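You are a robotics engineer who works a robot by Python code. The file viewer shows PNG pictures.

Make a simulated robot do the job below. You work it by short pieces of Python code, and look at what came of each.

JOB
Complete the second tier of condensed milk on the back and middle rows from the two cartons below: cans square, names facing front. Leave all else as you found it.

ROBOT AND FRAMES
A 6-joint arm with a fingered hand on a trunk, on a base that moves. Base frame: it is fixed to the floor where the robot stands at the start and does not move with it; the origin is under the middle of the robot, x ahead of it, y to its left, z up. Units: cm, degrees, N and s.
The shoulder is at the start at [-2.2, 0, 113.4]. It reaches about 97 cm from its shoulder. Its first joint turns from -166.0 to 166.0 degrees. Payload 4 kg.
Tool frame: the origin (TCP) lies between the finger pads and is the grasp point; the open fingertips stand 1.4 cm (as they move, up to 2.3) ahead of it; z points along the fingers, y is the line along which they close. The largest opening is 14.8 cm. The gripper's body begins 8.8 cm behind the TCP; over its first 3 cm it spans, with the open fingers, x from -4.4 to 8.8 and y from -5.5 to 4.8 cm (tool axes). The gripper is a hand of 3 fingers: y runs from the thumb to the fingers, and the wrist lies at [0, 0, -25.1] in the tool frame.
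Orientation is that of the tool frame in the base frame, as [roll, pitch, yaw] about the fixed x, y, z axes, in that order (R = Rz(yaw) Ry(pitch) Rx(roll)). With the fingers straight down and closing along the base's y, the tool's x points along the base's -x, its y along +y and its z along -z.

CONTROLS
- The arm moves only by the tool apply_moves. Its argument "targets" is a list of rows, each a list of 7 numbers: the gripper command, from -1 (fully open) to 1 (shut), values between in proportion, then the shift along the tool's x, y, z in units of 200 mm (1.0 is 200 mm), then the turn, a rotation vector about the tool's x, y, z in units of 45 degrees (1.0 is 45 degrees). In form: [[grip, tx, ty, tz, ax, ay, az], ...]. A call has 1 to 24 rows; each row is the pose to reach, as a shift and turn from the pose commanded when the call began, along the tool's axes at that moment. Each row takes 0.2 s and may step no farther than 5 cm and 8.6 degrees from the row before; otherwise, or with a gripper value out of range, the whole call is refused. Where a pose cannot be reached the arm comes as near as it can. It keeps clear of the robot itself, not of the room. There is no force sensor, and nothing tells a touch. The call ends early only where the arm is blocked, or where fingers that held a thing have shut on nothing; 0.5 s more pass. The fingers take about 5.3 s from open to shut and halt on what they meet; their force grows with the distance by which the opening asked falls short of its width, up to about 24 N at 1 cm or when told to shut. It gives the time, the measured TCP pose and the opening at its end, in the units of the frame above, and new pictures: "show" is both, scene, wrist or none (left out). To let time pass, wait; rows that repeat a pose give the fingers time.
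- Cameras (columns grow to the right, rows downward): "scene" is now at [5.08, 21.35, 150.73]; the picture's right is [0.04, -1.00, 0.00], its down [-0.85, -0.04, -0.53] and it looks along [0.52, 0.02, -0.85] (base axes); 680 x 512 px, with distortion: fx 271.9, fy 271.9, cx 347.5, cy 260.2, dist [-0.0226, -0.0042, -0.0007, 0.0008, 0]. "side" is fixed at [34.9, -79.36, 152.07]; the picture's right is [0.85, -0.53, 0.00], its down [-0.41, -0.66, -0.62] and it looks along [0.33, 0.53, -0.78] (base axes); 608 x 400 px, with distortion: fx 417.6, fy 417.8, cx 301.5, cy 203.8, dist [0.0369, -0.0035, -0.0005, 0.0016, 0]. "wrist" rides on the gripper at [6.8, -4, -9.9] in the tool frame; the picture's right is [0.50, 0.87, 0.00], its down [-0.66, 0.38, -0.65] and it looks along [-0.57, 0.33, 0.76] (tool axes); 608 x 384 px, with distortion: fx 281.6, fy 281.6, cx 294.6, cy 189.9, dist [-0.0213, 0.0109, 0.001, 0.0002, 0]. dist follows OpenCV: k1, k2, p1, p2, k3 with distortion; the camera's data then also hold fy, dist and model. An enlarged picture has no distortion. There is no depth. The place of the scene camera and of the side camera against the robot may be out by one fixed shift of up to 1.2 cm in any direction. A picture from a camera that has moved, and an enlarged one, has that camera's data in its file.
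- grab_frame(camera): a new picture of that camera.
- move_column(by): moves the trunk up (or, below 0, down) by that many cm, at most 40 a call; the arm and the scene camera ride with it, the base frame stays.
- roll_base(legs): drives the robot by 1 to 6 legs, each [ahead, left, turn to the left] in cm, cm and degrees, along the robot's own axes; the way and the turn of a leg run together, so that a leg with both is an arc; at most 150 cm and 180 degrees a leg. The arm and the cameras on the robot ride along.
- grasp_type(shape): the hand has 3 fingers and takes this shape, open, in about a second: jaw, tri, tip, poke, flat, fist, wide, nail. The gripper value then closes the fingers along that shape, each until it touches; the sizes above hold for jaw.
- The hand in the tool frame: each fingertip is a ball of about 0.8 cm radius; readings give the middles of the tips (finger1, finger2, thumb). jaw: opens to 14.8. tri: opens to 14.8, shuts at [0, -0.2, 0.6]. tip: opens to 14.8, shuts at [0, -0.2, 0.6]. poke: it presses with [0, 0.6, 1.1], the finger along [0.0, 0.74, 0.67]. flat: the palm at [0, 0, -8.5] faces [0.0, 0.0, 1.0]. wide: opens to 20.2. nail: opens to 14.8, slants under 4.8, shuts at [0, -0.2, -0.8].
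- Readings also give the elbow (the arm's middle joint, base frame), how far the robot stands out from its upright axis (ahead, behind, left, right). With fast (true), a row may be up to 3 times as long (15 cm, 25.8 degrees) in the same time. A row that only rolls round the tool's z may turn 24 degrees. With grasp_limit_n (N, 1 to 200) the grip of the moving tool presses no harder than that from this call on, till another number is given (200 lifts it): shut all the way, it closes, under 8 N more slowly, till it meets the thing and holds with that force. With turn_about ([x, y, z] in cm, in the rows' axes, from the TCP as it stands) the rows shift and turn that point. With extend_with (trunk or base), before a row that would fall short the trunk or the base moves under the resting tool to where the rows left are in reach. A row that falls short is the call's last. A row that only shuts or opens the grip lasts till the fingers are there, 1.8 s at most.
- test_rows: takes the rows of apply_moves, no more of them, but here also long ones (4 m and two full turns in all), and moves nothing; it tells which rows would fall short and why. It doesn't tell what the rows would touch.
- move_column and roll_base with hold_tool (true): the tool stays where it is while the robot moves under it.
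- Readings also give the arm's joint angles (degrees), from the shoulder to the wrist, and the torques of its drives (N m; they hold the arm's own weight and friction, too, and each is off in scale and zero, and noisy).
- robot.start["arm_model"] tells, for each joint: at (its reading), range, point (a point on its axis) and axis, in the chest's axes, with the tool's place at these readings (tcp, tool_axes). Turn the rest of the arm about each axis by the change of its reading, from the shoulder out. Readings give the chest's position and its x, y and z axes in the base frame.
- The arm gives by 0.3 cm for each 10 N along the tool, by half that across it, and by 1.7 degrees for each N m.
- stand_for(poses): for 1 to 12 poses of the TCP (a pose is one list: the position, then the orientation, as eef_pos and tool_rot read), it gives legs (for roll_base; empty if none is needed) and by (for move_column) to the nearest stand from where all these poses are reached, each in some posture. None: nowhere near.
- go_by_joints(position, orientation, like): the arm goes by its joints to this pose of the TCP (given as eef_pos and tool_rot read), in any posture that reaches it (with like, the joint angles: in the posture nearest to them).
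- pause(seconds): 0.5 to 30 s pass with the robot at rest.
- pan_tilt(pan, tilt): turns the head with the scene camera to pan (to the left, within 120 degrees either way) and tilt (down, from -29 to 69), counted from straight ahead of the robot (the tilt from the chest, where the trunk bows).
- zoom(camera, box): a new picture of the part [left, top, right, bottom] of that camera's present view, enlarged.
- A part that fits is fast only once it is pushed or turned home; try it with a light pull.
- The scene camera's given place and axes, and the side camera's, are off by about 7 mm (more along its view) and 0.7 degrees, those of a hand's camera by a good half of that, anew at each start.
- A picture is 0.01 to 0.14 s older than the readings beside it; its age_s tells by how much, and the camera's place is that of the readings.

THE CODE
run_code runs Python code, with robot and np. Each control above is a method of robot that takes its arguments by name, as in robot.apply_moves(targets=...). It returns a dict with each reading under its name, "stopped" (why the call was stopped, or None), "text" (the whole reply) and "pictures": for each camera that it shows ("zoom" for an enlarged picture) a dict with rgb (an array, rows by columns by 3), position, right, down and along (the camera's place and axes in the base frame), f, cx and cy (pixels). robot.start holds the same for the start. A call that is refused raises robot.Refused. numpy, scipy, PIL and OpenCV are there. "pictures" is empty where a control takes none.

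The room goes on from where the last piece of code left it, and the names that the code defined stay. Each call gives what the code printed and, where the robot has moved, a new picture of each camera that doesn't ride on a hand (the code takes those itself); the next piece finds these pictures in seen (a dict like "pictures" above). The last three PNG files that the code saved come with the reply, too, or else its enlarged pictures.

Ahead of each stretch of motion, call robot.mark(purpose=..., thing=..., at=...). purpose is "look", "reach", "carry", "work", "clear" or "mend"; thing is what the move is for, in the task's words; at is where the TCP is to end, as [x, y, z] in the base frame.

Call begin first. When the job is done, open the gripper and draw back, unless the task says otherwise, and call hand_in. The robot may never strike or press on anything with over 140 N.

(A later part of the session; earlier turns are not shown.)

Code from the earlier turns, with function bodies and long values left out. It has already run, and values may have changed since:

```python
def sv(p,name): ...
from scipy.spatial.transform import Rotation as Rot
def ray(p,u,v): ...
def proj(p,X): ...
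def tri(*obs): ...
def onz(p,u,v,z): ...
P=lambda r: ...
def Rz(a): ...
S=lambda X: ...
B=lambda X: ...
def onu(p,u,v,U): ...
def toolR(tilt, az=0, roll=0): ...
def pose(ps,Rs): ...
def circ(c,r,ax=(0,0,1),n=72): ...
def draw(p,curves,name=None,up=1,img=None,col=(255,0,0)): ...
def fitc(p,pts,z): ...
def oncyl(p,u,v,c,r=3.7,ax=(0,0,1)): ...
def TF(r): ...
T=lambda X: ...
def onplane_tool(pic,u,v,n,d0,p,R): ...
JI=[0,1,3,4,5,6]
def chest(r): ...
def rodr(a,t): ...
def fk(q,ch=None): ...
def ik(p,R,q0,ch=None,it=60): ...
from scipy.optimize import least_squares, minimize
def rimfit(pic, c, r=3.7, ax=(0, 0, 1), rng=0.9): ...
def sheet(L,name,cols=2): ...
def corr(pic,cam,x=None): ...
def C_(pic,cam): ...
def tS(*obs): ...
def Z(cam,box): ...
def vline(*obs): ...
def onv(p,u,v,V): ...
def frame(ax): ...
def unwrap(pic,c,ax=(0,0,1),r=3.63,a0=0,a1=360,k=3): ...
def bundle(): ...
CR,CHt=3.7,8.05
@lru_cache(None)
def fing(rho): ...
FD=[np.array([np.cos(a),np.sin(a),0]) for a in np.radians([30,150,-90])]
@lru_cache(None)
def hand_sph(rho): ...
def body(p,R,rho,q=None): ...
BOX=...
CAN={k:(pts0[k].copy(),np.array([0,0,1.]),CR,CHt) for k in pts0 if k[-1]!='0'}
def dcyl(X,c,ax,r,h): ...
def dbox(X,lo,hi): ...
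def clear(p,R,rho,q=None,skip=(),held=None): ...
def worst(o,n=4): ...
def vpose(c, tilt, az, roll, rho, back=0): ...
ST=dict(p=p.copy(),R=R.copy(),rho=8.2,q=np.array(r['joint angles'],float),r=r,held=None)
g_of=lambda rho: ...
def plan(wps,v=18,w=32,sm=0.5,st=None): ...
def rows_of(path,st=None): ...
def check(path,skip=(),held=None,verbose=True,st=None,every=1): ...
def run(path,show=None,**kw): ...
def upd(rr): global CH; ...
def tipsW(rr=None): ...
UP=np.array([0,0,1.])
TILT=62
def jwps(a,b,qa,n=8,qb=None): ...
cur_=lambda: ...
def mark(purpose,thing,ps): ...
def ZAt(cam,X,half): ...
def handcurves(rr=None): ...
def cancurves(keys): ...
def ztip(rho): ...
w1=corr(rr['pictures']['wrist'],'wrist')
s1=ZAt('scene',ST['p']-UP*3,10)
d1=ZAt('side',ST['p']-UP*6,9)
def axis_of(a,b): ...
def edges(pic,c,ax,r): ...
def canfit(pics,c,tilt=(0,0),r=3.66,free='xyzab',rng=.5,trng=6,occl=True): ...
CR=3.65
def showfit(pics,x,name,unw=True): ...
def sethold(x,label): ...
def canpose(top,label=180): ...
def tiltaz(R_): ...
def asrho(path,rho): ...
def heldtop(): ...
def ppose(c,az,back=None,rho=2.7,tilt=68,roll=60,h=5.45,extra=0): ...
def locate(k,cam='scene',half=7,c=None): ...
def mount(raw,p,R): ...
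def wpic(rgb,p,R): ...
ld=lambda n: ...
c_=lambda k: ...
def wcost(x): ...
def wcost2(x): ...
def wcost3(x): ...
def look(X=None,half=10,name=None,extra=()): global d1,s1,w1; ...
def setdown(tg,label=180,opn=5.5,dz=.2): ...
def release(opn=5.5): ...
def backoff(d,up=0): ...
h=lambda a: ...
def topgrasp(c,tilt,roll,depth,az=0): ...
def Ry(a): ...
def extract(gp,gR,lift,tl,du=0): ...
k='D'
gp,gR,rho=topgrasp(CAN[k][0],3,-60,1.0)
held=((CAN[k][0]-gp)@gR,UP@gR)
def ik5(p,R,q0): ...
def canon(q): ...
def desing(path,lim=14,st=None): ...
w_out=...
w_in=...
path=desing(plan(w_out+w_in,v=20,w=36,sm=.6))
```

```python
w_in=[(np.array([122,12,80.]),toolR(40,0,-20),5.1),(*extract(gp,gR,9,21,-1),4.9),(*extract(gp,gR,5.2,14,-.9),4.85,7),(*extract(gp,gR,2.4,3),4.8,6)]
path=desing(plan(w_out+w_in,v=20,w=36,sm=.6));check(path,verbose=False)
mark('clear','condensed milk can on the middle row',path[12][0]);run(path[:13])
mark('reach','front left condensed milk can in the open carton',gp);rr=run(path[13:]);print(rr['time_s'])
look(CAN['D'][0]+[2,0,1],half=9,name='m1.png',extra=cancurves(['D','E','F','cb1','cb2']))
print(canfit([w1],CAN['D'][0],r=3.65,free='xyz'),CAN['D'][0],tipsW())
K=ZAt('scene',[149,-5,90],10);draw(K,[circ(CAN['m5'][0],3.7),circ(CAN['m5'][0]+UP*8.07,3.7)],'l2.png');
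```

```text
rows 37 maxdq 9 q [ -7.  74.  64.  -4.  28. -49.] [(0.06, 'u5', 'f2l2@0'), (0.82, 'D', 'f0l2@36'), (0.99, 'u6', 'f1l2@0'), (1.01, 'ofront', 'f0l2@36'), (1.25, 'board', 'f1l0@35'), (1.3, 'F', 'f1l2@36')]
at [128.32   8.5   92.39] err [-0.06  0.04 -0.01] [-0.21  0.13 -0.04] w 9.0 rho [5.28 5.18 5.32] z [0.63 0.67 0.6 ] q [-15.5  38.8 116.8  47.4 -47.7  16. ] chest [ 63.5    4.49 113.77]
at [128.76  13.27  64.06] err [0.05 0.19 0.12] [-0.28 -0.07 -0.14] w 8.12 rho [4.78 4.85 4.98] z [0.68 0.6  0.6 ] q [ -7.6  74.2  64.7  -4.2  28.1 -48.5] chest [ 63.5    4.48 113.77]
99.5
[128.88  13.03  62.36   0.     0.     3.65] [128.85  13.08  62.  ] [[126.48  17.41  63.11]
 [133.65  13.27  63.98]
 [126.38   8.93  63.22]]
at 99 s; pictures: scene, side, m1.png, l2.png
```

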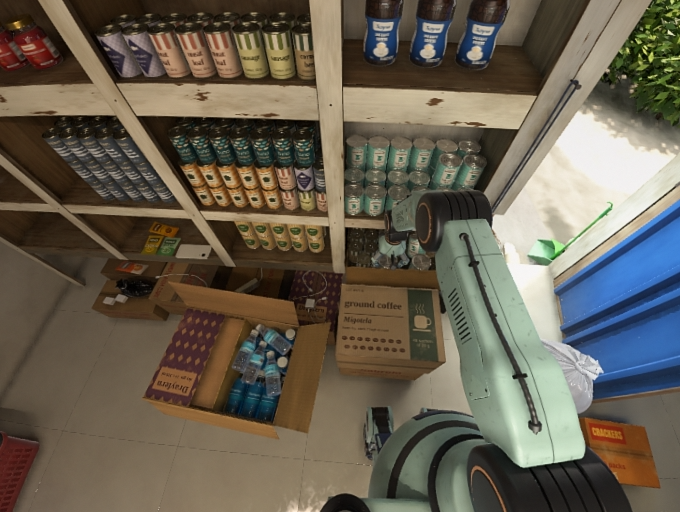

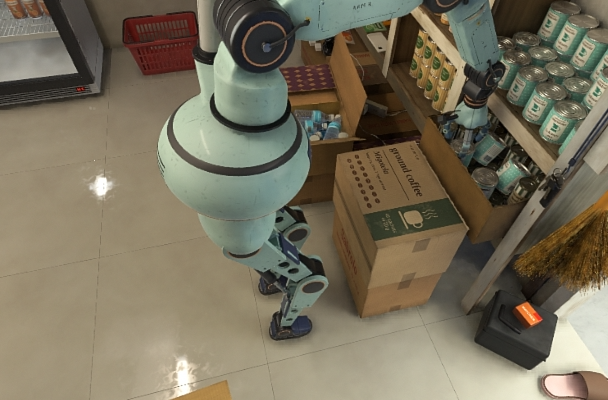

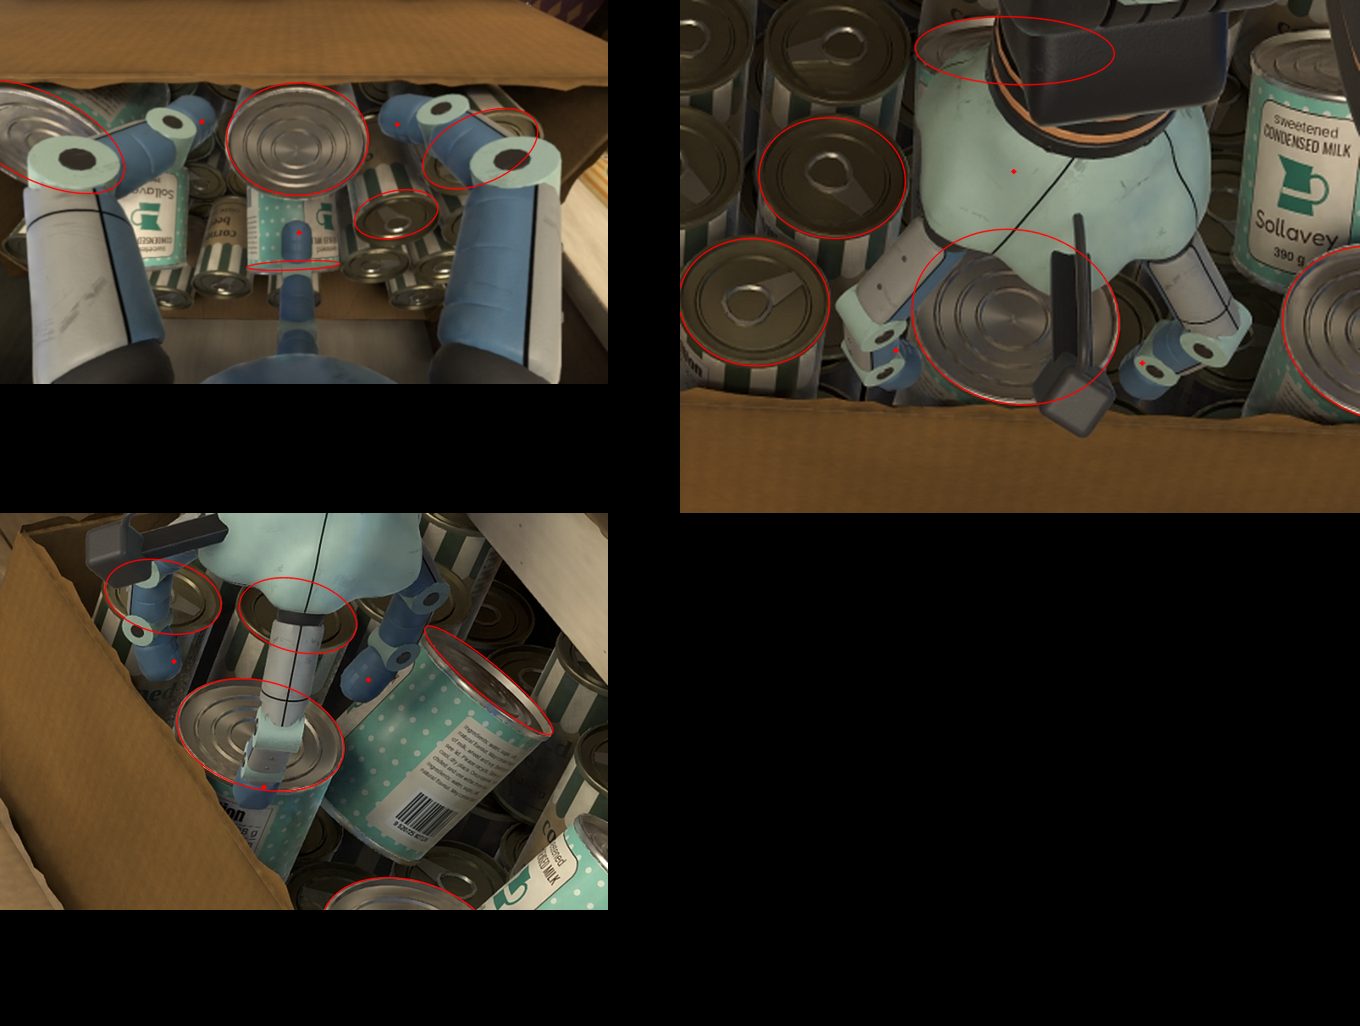

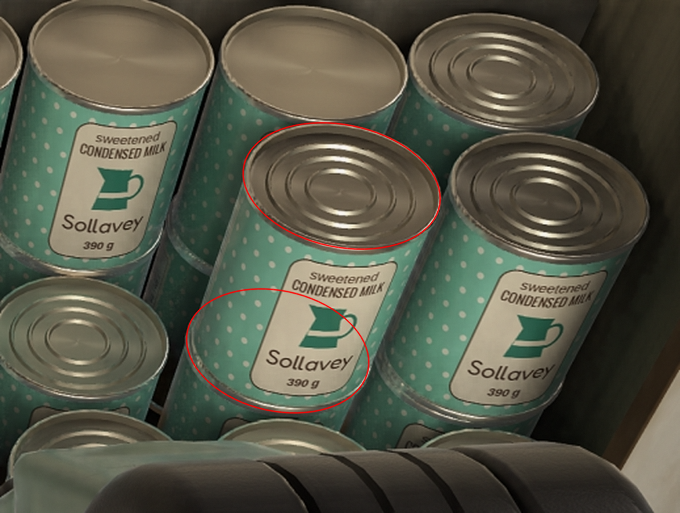

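```python
gp,gR,rho=topgrasp(np.array([128.87,13.05,62.28]),3,-60,1.05)
path=plan([(gp+UP*1.3,gR,4.8,4),(gp+UP*.45,gR,4.8,3),(gp,gR,4.5,2)],sm=.3);check(path,verbose=False)
mark('reach','front left condensed milk can in the open carton',gp)
rr=run(path+[(gp,gR,.8)]);print(rr['joint torques'],rr['time_s'])
look(CAN['D'][0]+[2,0,1],half=9,name='m1.png',extra=cancurves(['D','E','F','cb1','cb2']))
```

```text
rows 6 maxdq 3 q [ -7.  80.  56.  -2.  35. -51.] [(-0.15, 'F', 'f1l2@5'), (-0.12, 'ofront', 'f2l2@5'), (0.01, 'D', 'f0l2@5'), (1.22, 'board', 'palm@2'), (1.36, 'cb1', 'f0l2@3'), (2.9, 'cb2', 'f1l2@5')]
at [128.77  13.03  61.53] err [-0.07 -0.02 -0.05] [ 0.17 -0.1  -0.11] w 6.74 rho [4.   4.41 4.02] z [0.52 0.52 0.52] q [ -7.2  79.5  56.4  -2.1  33.9 -50.6] chest [ 63.51   4.49 113.76]
[0.22, -25.37, -0.65, -4.89, 0.01, 0.13, -0.07] 101.8
at 102 s; pictures: scene, side, m1.png
```

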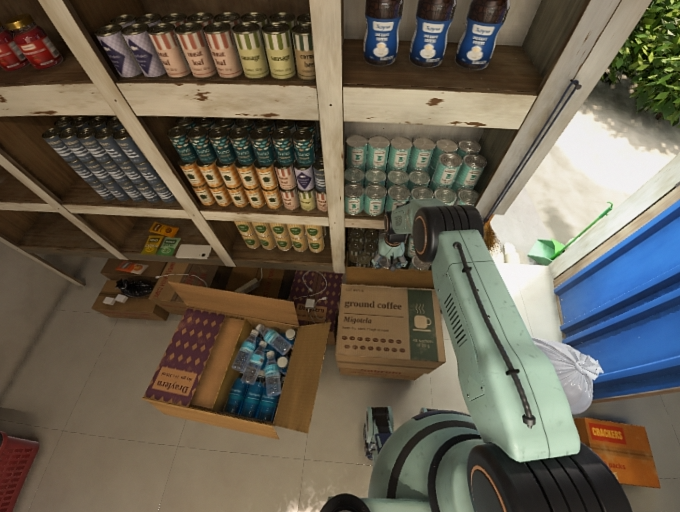

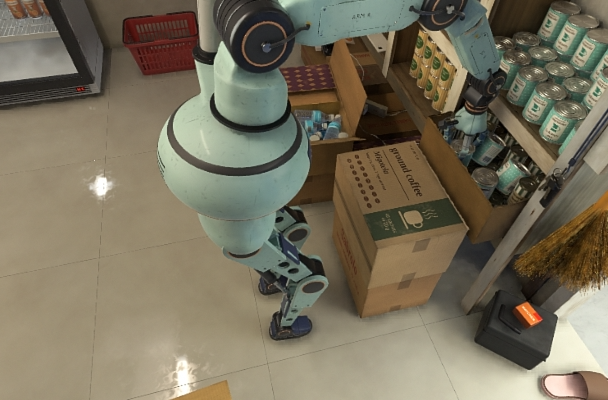

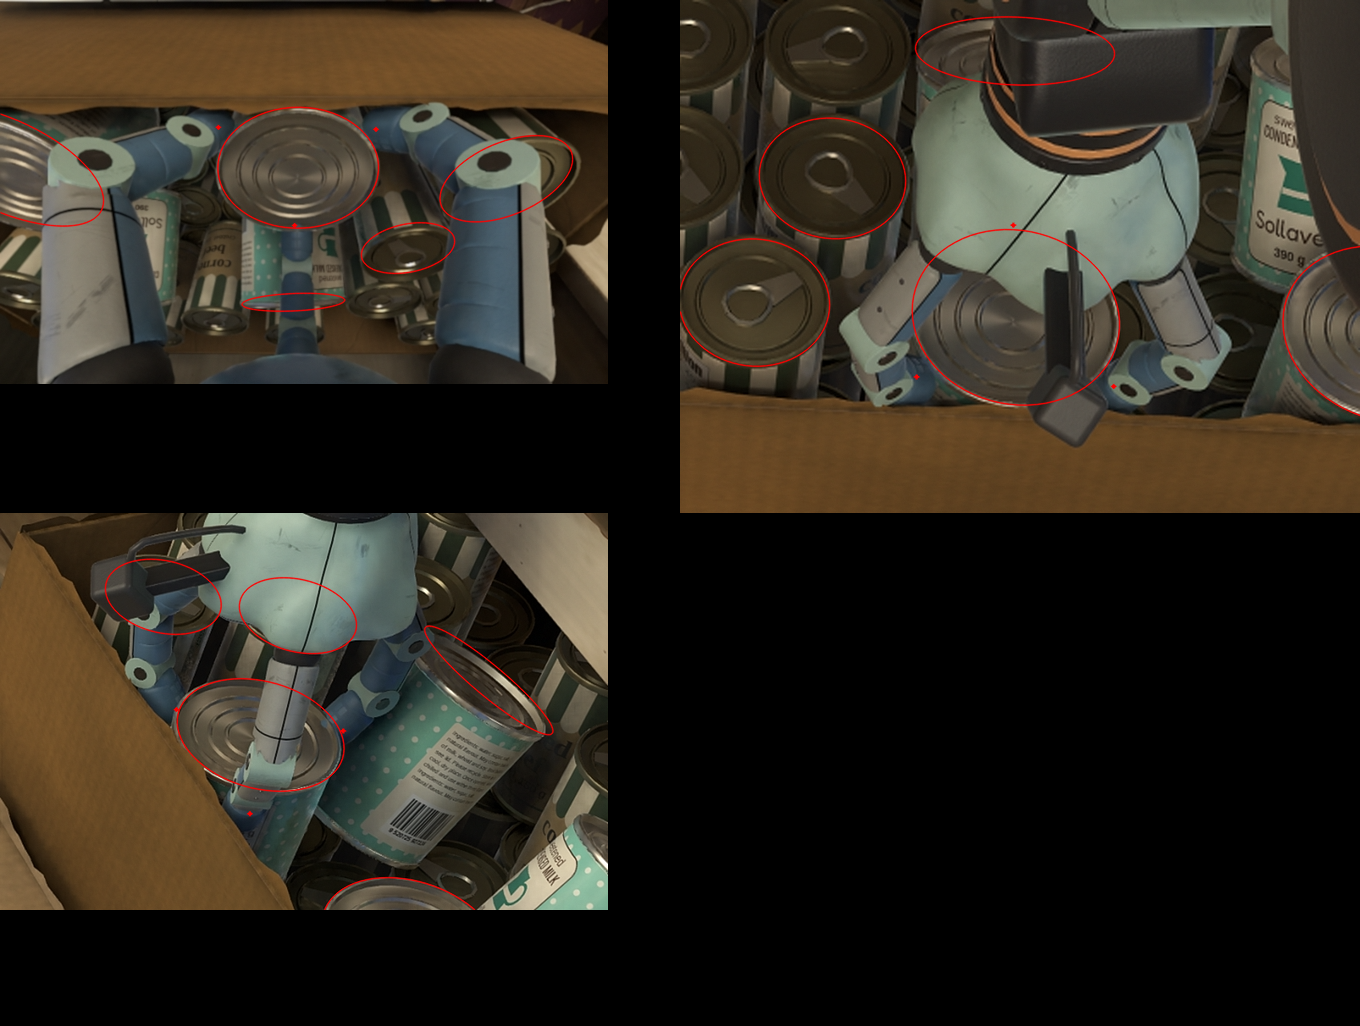

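```python
sethold(np.array([128.8,13.05,62.25,0,0,3.65]),348);CD=CAN.pop('D')
wps=[(*extract(gp,gR,3,0,.05),.8,3),(*extract(gp,gR,4,6,.05),.8,3),(*extract(gp,gR,5.2,12),.8,3),(*extract(gp,gR,7,18),.8,4),(*extract(gp,gR,10,22),.8,4),(*extract(gp,gR,11,22,-3),.8,5)]
path=plan(wps,w=14,sm=.4);check(asrho(path,4.25),held=ST['held'],every=1);
```

```text
held (array([ 0.01, -0.  , -0.67]), array([-0.05,  0.03, -1.  ]), array([-0.95,  0.31,  0.05]))
0 [128.8  13.   61.7] 4.25 [ -7.  80.  56.  -2.  35. -51.]  [(0.0, 'ofront', 'held'), (0.07, 'F', 'f1l2')]
1 [128.9  13.   62.2] 4.25 [ -7.  79.  57.  -2.  35. -51.]  [(0.01, 'ofront', 'held'), (0.3, 'F', 'f1l2')]
2 [128.9  13.   62.8] 4.25 [ -7.  78.  58.  -2.  35. -51.]  [(0.02, 'ofront', 'held'), (0.6, 'F', 'f1l2')]
3 [128.9  13.   63.3] 4.25 [ -7.  77.  58.  -2.  35. -51.]  [(0.03, 'ofront', 'held'), (0.91, 'F', 'f1l2')]
4 [128.9  13.   63.9] 4.25 [ -7.  76.  59.  -2.  35. -51.]  [(0.04, 'ofront', 'held'), (0.94, 'board', 'f1l0')]
5 [128.9  13.   64.5] 4.25 [ -7.  75.  61.  -2.  34. -50.]  [(0.04, 'ofront', 'held'), (0.71, 'F', 'held')]
6 [128.7  13.   65.1] 4.25 [ -7.  73.  65.  -3.  30. -50.]  [(0.03, 'ofront', 'held'), (0.08, 'F', 'held')]
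7 [128.6  13.   65.6] 4.25 [ -8.  71.  69.  -5.  25. -48.]  [(0.16, 'F', 'held'), (0.22, 'ofront', 'held')]
8 [128.3  13.   66.2] 4.25 [ -8.  69.  73.  -7.  21. -46.]  [(0.42, 'ofront', 'held'), (0.49, 'F', 'held')]
9 [128.1  13.   66.7] 4.25 [ -8.  67.  77.  -9.  17. -43.]  [(0.46, 'ofront', 'held'), (0.55, 'board', 'f1l1')]
10 [127.8  13.   67.3] 4.25 [ -8.  66.  80. -14.  13. -39.]  [(0.47, 'ofront', 'held'), (0.81, 'board', 'f1l1')]
11 [127.5  13.   67.9] 4.25 [ -8.  64.  84. -22.   9. -31.]  [(0.42, 'ofront', 'held'), (1.34, 'board', 'f1l1')]
12 [127.1  13.   68.5] 4.25 [ -8.  63.  87. -39.   6. -13.]  [(0.32, 'ofront', 'held'), (1.86, 'board', 'f1l1')]
13 [126.7  13.   69.2] 4.25 [ -9.  61.  90. -76.   4.  24.]  [(0.19, 'ofront', 'held'), (2.17, 'board', 'f1l2')]
14 [126.3  13.   69.9] 4.25 [  -9.   60.   93. -111.    5.   59.]  [(-0.01, 'ofront', 'held'), (2.51, 'board', 'f1l2')]
15 [125.9  13.   70.6] 4.25 [  -9.   59.   95. -128.    6.   76.]  [(0.58, 'ofront', 'held'), (2.96, 'board', 'f1l2')]
16 [125.5  13.   71.3] 4.25 [  -9.   58.   97. -138.    7.   87.]  [(1.24, 'ofront', 'held'), (3.4, 'board', 'f1l2')]
17 [125.1  13.   71.9] 4.25 [  -9.   57.   99. -145.    9.   94.]  [(1.88, 'ofront', 'held'), (3.88, 'board', 'f1l2')]
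18 [124.4  13.   72.4] 4.25 [  -9.   56.  102. -149.   10.   98.]  [(2.47, 'ofront', 'held'), (4.47, 'cb1', 'held')]
19 [123.4  13.   72.7] 4.25 [ -10.   55.  104. -152.   11.  101.]  [(3.08, 'ofront', 'held'), (4.9, 'cb1', 'held')]
20 [122.5  13.   72.9] 4.25 [ -10.   54.  106. -154.   13.  104.]  [(3.69, 'ofront', 'held'), (5.41, 'cb1', 'held')]
21 [121.8  13.   73.1] 4.25 [ -10.   53.  107. -156.   13.  105.]  [(4.13, 'ofront', 'held'), (5.81, 'cb1', 'held')]
22 [121.5  13.   73.2] 4.25 [ -10.   53.  108. -156.   14.  106.]  [(4.29, 'ofront', 'held'), (5.95, 'cb1', 'held')]
rows 23 maxdq 37 q [ -10.   53.  108. -156.   14.  106.] [(-0.01, 'ofront', 'held@14'), (0.07, 'F', 'f1l2@0'), (0.55, 'board', 'f1l1@9'), (1.5, 'cb1', 'f0l2@0'), (2.02, 'cb2', 'held@8'), (3.96, 'f3', 'palm@5')]
at 102 s; pictures: none, as the robot has not moved
```

```python
def exwps(gp,gR):return [(*extract(gp,gR,3,0,.05),.8,3),(*extract(gp,gR,4,6,.05),.8,3),(*extract(gp,gR,5.2,11.5),.8,3),(*extract(gp,gR,7,14,.1),.8,4),(*extract(gp,gR,9.6,14,.15),.8,4),(*extract(gp,gR,10.5,12,-2.5),.8,5)]
path=plan(exwps(gp,gR),w=14,sm=.4);check(asrho(path,4.25),held=ST['held'],every=3)
mark('carry','condensed milk can out of the open carton, to turn its name forward',[112,14,57.6])
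rr=run(path);print(rr['joint torques'])
look([129,13,64],half=13,name='n1.png',extra=cancurves(['E','F','cb1','cb2']))
```

```text
0 [128.8  13.   61.7] 4.25 [ -7.  80.  56.  -2.  35. -51.]  [(0.0, 'ofront', 'held'), (0.07, 'F', 'f1l2')]
3 [128.9  13.   63.3] 4.25 [ -7.  77.  58.  -2.  35. -51.]  [(0.03, 'ofront', 'held'), (0.9, 'F', 'f1l2')]
6 [128.7  13.   65.1] 4.25 [ -7.  73.  64.  -3.  30. -50.]  [(0.03, 'ofront', 'held'), (0.11, 'F', 'held')]
9 [128.1  13.   66.7] 4.25 [ -8.  68.  76.  -9.  18. -44.]  [(0.45, 'ofront', 'held'), (0.53, 'board', 'f1l1')]
12 [127.4  13.   68.6] 4.25 [ -8.  63.  84. -20.  10. -32.]  [(0.33, 'ofront', 'held'), (1.37, 'board', 'f1l1')]
15 [126.8  13.   70.8] 4.25 [ -8.  60.  89. -25.   8. -27.]  [(0.98, 'ofront', 'held'), (1.74, 'board', 'f1l2')]
18 [125.   13.   72.3] 4.25 [ -9.  57.  93. -24.   9. -28.]  [(2.77, 'ofront', 'held'), (3.49, 'board', 'f1l2')]
20 [124.1  13.   72.6] 4.25 [ -9.  56.  95. -23.   9. -28.]  [(3.28, 'ofront', 'held'), (4.37, 'board', 'f1l2')]
rows 21 maxdq 5 q [ -9.  56.  95. -23.   9. -28.] [(0.0, 'ofront', 'held@0'), (0.07, 'F', 'f1l2@0'), (0.53, 'board', 'f1l1@9'), (1.5, 'cb1', 'f0l2@0'), (2.02, 'cb2', 'held@9'), (3.96, 'f3', 'palm@5')]
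at [124.08  13.07  72.61] err [-0.05  0.02 -0.02] [ 0.03 -0.08  0.03] w 6.73 rho [3.98 4.41 4.02] z [0.51 0.52 0.52] q [ -8.8  55.6  95.  -24.1   8.3 -27.5] chest [ 63.53   4.49 113.77]
[0.54, -25.09, -0.4, -4.66, 0.02, -0.26, -0.08]
at 106 s; pictures: scene, side, n1.png
```

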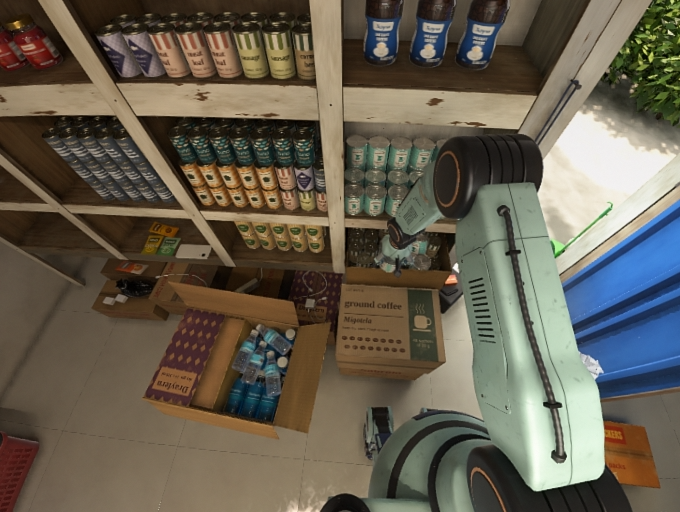

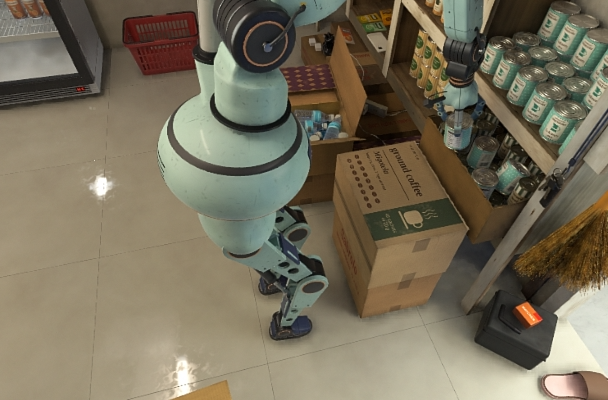

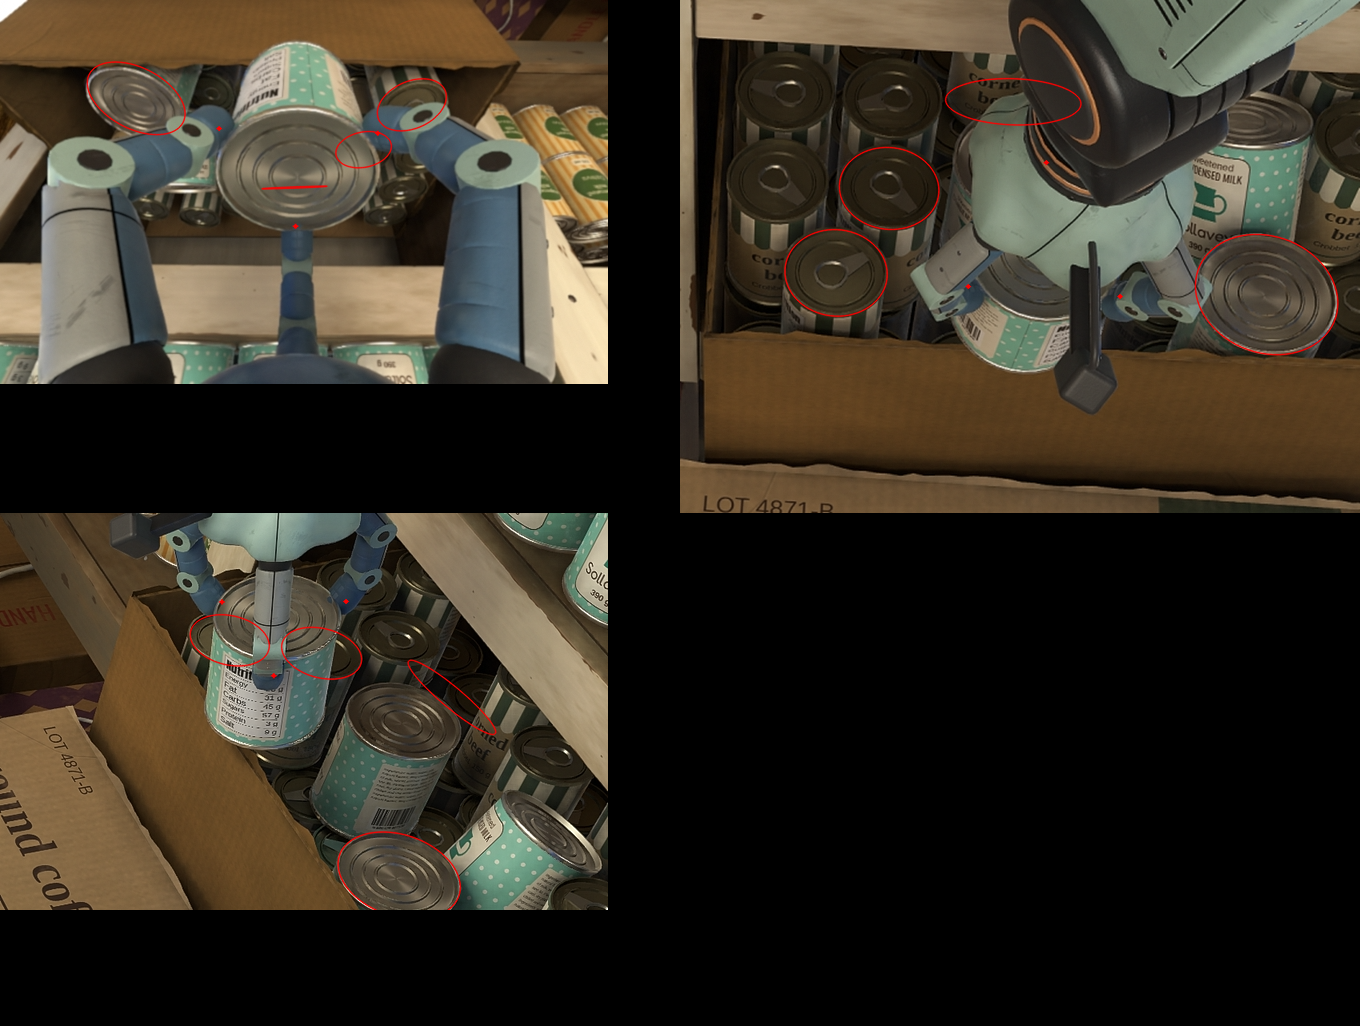

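```python
ax=ST['R']@ST['held'][1];t0=np.degrees(np.arctan(ax[:2]/ax[2]))
x=canfit([w1,d1],heldtop(),t0,r=3.65);print(x,heldtop(),t0);showfit([w1,d1],x,'n2.png')
CAN['F']=(np.array([135,12.8,62.05]),UP,CR,CHt)
tD=np.array([114,9.5,58.3])
sp,sR=canpose(tD,228);print(tiltaz(sR))
wps=[(*canpose([117.5,11.5,72],310),.8),(*canpose([114.3,9.8,64.5],255),.8),(*canpose(tD+UP*1.5,228),.8,10),(sp-UP*.1,sR,.8,2.5)]
path=plan(wps,v=16,w=40,sm=.5);check(asrho(path,4.25),held=ST['held'],every=2);
```

```text
[123.82  13.02  73.37 -12.63  -0.36   3.65] [123.94  13.05  73.27] [-12.  -0.]
(np.float64(3.0000000000000444), np.float64(-119.99999999999997))
0 [123.8  13.   72.6] 4.25 [ -9.  56.  95. -23.   9. -27.]  [(3.32, 'ofront', 'held'), (4.64, 'board', 'f1l2')]
2 [121.8  12.5  72.2] 4.25 [ -9.  55.  96. -21.  13. -17.]  [(3.23, 'ofront', 'held'), (5.95, 'cb1', 'held')]
4 [119.1  11.9  71.6] 4.25 [ -9.  55.  97. -14.  17.  -8.]  [(3.0, 'ofront', 'held'), (7.99, 'cb1', 'held')]
6 [117.2  11.3  70.4] 4.25 [ -8.  56.  97. -11.  18.   3.]  [(3.88, 'ofront', 'held'), (8.96, 'E', 'held')]
8 [116.2  10.8  68.3] 4.25 [ -8.  59.  97. -13.  17.  21.]  [(4.65, 'ofront', 'held'), (9.31, 'E', 'held')]
10 [115.3  10.3  66.1] 4.25 [ -7.  62.  96. -15.  15.  38.]  [(5.58, 'ofront', 'held'), (8.68, 'carton', 'held')]
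12 [114.4   9.8  63.9] 4.25 [ -7.  65.  95. -15.  14.  55.]  [(4.78, 'ofront', 'f0l2'), (6.43, 'carton', 'held')]
14 [114.1   9.6  61.2] 4.25 [ -7.  68.  92. -14.  14.  69.]  [(3.77, 'carton', 'held'), (3.87, 'ofront', 'f0l2')]
16 [114.    9.5  59. ] 4.25 [ -6.  72.  89. -13.  14.  79.]  [(1.56, 'carton', 'held'), (3.26, 'ofront', 'f0l1')]
18 [114.    9.5  57.9] 4.25 [ -6.  73.  88. -13.  14.  79.]  [(0.51, 'carton', 'held'), (3.15, 'ofront', 'f0l1')]
20 [114.    9.5  57.5] 4.25 [ -6.  74.  87. -13.  14.  79.]  [(0.1, 'carton', 'held'), (3.15, 'ofront', 'f0l1')]
rows 21 maxdq 9 q [ -6.  74.  87. -13.  14.  79.] [(0.1, 'carton', 'held@20'), (3.0, 'ofront', 'held@4'), (4.64, 'board', 'f1l2@0'), (4.73, 'F', 'held@0'), (4.85, 'cb1', 'held@0'), (6.09, 'cb2', 'held@0')]
at 106 s; pictures: n2.png
```

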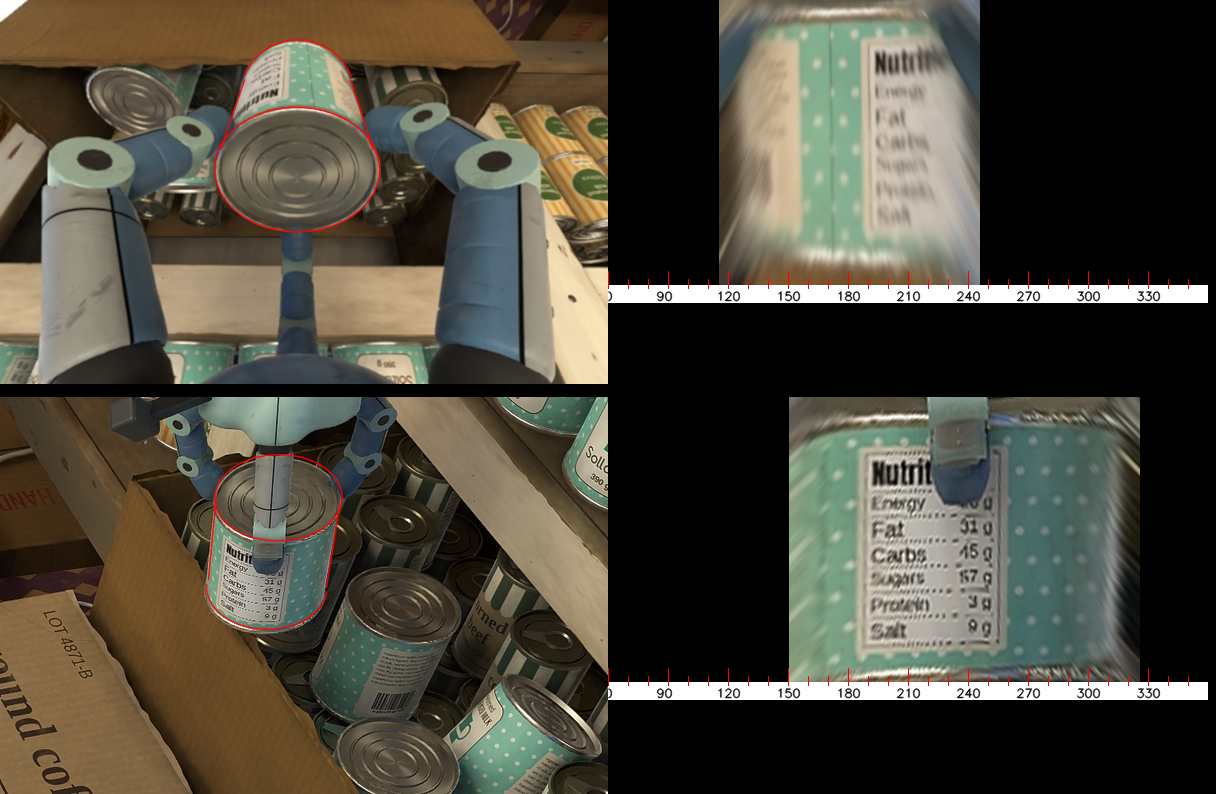

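```python
wps[-1]=(sp-UP*.2,sR,.8,2.5)
path=plan(wps,v=16,w=40,sm=.5)
mark('carry','condensed milk can onto the closed carton, name turned forward',sp)
rr=run(path);print(rr['joint torques'])
mark('clear','condensed milk can on the closed carton',ST['p'])
rr=run([(ST['p'],ST['R'],5.8)]);print(rr['joint torques'])
look();x=canfit([w1,s1,d1],tD,r=3.65,free='xyz');print(x);showfit([w1,d1],x,'n2.png')
CAN['D']=(np.r_[x[:2],58.28],UP,CR,CHt)
```

```text
at [114.     9.52  57.75] err [0.02 0.05 0.32] [-0.    0.    0.08] w 6.73 rho [3.98 4.41 4.02] z [0.51 0.52 0.52] q [ -6.4  73.6  87.3 -13.1  14.2  79.4] chest [ 63.47   4.49 113.77]
[0.42, -19.49, -0.5, -2.45, -0.11, -0.02, -0.07]
at [113.97   9.57  57.37] err [-0.01  0.11 -0.06] [-0.    0.    0.18] w 9.92 rho [5.79 5.89 5.8 ] z [0.63 0.72 0.49] q [ -6.4  74.   86.9 -13.   14.2  79.2] chest [ 63.5    4.49 113.77]
[0.95, -22.86, -0.31, -1.85, -0.04, 0.16, -0.11]
[113.55   9.24  58.25   0.     0.     3.65]
at 112 s; pictures: scene, side, n2.png
```

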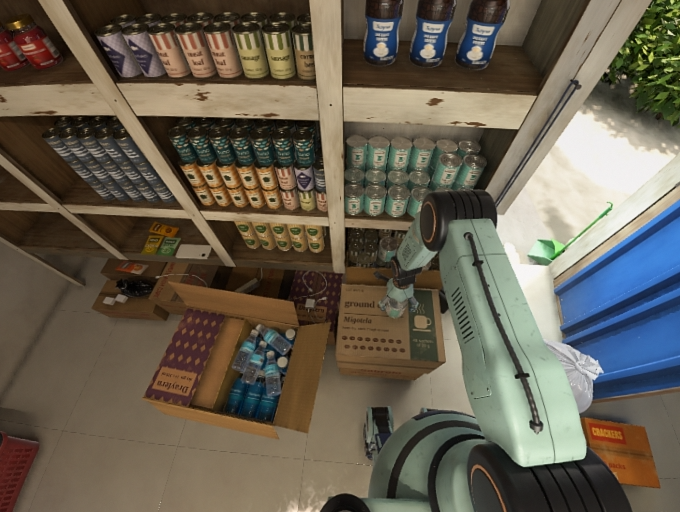

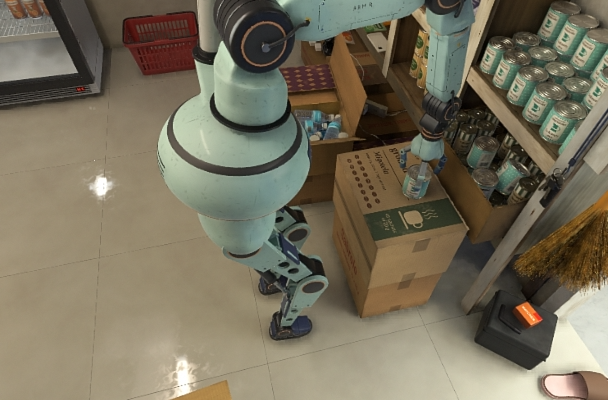

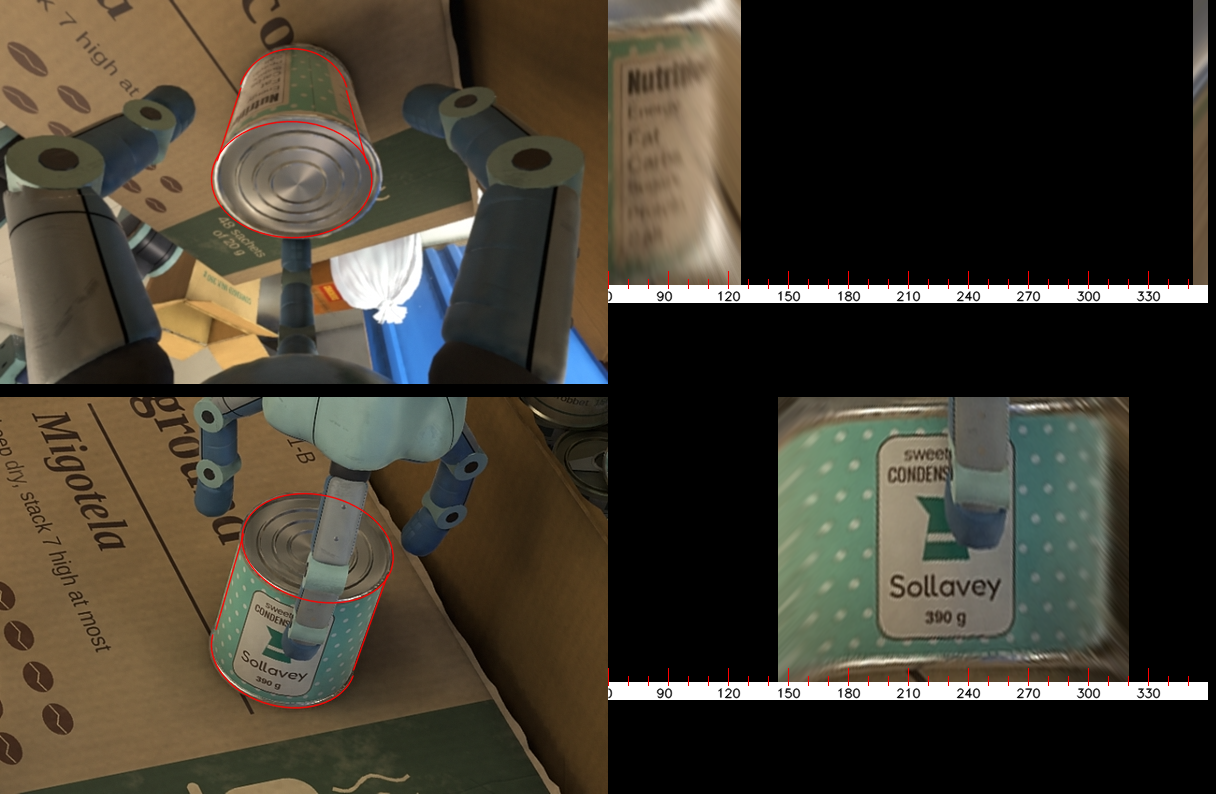

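```python
CAN['D']=(np.array([113.7,9.35,58.28]),UP,CR,CHt)
def regrip_wps(c,az,az0=None):
    az0=az if az0 is None else az0
    return [(*vpose(c-UP*1.6,20,az0+(az-az0)*.5,60,5.8,2.3),5.8),(*vpose(c-UP*2.4,41,az0+(az-az0)*.85,60,5.8,1.2),5.8),(*vpose(c-UP*3.1,TILT,az,60,5.0,0.1),5.8)]
wps=regrip_wps(CAN['D'][0],6,0);gp,gR=wps[-1][:2]
path=desing(plan(wps,w=30,sm=.5),lim=16);check(path);print(robot.test_rows(targets=rows_of(path))['text'])
```

```text
0 [114.    9.5  57.5] 5.8 [-6. 74. 88. -9. 12. 75.]  [(1.14, 'D', 'f1l2'), (2.61, 'ofront', 'f0l1')]
1 [114.    9.4  57.6] 5.8 [-5. 73. 91. -6.  7. 71.]  [(1.13, 'D', 'f1l2'), (2.8, 'ofront', 'f0l2')]
2 [114.    9.4  57.8] 5.8 [-5. 72. 96. -2. -3. 66.]  [(1.1, 'D', 'f1l2'), (2.98, 'ofront', 'f0l2')]
3 [113.9   9.4  58. ] 5.8 [ -5.  72. 100.   1. -13.  61.]  [(1.08, 'D', 'f1l2'), (3.23, 'ofront', 'f0l2')]
4 [114.    9.4  58.1] 5.8 [ -6.  72. 103.   5. -22.  58.]  [(1.06, 'D', 'f1l2'), (3.51, 'ofront', 'f0l2')]
5 [114.    9.4  58.2] 5.8 [ -5.  74. 106.   3. -31.  59.]  [(0.98, 'D', 'f1l2'), (3.8, 'ofront', 'f0l2')]
6 [114.1   9.4  58.2] 5.8 [ -5.  75. 108.   2. -40.  60.]  [(0.88, 'D', 'f1l2'), (4.16, 'ofront', 'f0l2')]
7 [114.2   9.4  58.2] 5.8 [ -5.  78. 109.   1. -49.  60.]  [(0.79, 'D', 'f1l2'), (4.46, 'ofront', 'f0l2')]
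8 [114.3   9.4  58.2] 5.8 [ -5.  80. 109.   1. -58.  59.]  [(0.72, 'D', 'f1l2'), (4.71, 'ofront', 'f0l2')]
9 [114.3   9.4  58.1] 5.8 [ -5.  84. 108.   0. -66.  59.]  [(0.66, 'D', 'f1l2'), (4.7, 'carton', 'f1l2')]
10 [114.3   9.4  57.9] 5.8 [ -5.  87. 107.  -0. -73.  59.]  [(0.62, 'D', 'f1l2'), (4.41, 'carton', 'f1l2')]
11 [114.3   9.4  57.8] 5.8 [ -5.  91. 105.  -0. -80.  59.]  [(0.6, 'D', 'f1l2'), (4.17, 'carton', 'f1l2')]
12 [114.3   9.4  57.7] 5.8 [ -4.  93. 103.  -1. -84.  59.]  [(0.58, 'D', 'f1l2'), (4.03, 'carton', 'f1l2')]
13 [114.3   9.4  57.7] 5.8 [ -4.  94. 103.  -1. -85.  59.]  [(0.58, 'D', 'f2l2'), (3.98, 'carton', 'f2l2')]
rows 14 maxdq 10 q [ -4.  94. 103.  -1. -85.  59.] [(0.58, 'D', 'f1l2@12'), (2.61, 'ofront', 'f0l1@0'), (3.98, 'carton', 'f2l2@13'), (7.68, 'E', 'f0l1@0'), (8.69, 'cb1', 'cam@0'), (9.82, 'F', 'f0l1@0')]
every row is in reach
fingertips at the last pose, as now bent (base frame): [[115.2, -24.8, 62.6], [110.2, -29.0, 54.8], [112.1, -19.1, 54.9]]
at 112 s; pictures: scene, side
```

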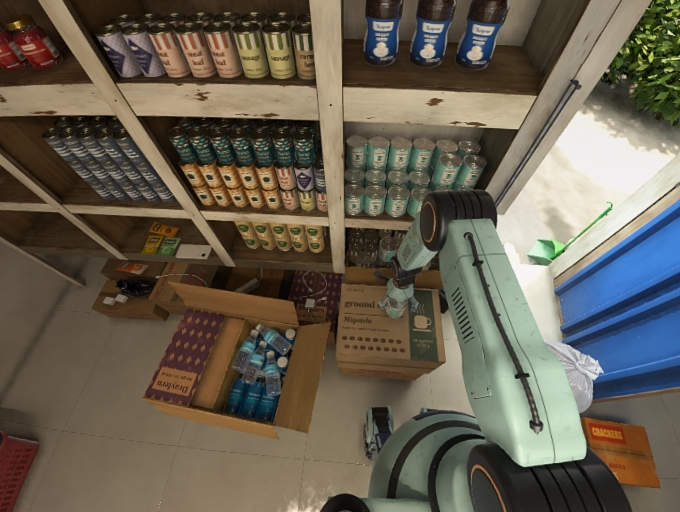

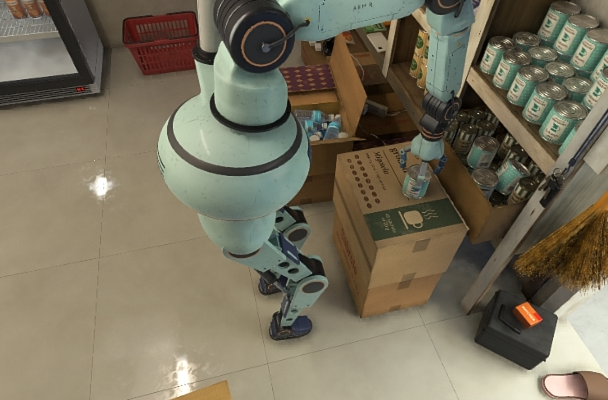

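```python
mark('reach','condensed milk can, side grip for the shelf',gp)
rr=run(path+[(gp,gR,.8)]*2);t=tipsW();dd=np.linalg.norm(t[1]-t[2]);print(dd,rr['joint torques'])
if 8.0<dd<8.7 and not rr['stopped']:
    mark('carry','condensed milk can to the middle row, fourth place',CAN['m4'][0]+UP*8)
    rr=run(plan([(gp+UP*3,gR,0.8)],v=4));print(rr['joint torques'],np.linalg.norm(tipsW()[1]-tipsW()[2]))
look()
for pics in ([w1],[w1,s1,d1]):
    x=canfit(pics,CAN['D'][0]+[.3,0,2.7],(6,.5),r=3.65,rng=.5,trng=5);print(x)
showfit([w1,s1,d1],x,'l3.png')
```

```text
at [114.19   9.57  57.82] err [-0.07  0.16  0.16] [-0.11 -0.21 -0.01] w 6.15 rho [1.34 5.01 4.49] z [0.5  0.65 0.59] q [ -4.6  93.8 102.7  -0.6 -85.6  59.1] chest [ 63.49   4.5  113.77]
8.264798848126915 [1.0, -16.28, -0.44, 1.92, 0.18, -0.15, -0.09]
at [114.32   9.55  60.76] err [0.06 0.15 0.1 ] [-0.09  0.01 -0.08] w 6.16 rho [1.11 5.08 4.68] z [0.48 0.55 0.57] q [ -4.6  89.3 108.3  -0.6 -86.6  59. ] chest [ 63.52   4.49 113.77]
[0.7, -19.71, -0.52, 1.07, -0.07, -1.65, -0.08] 8.414416200783034
[113.73   9.34  61.3    6.38  -1.2    3.65]
[113.75   9.33  61.11   5.36   1.41   3.65]
at 121 s; pictures: scene, side, l3.png
```

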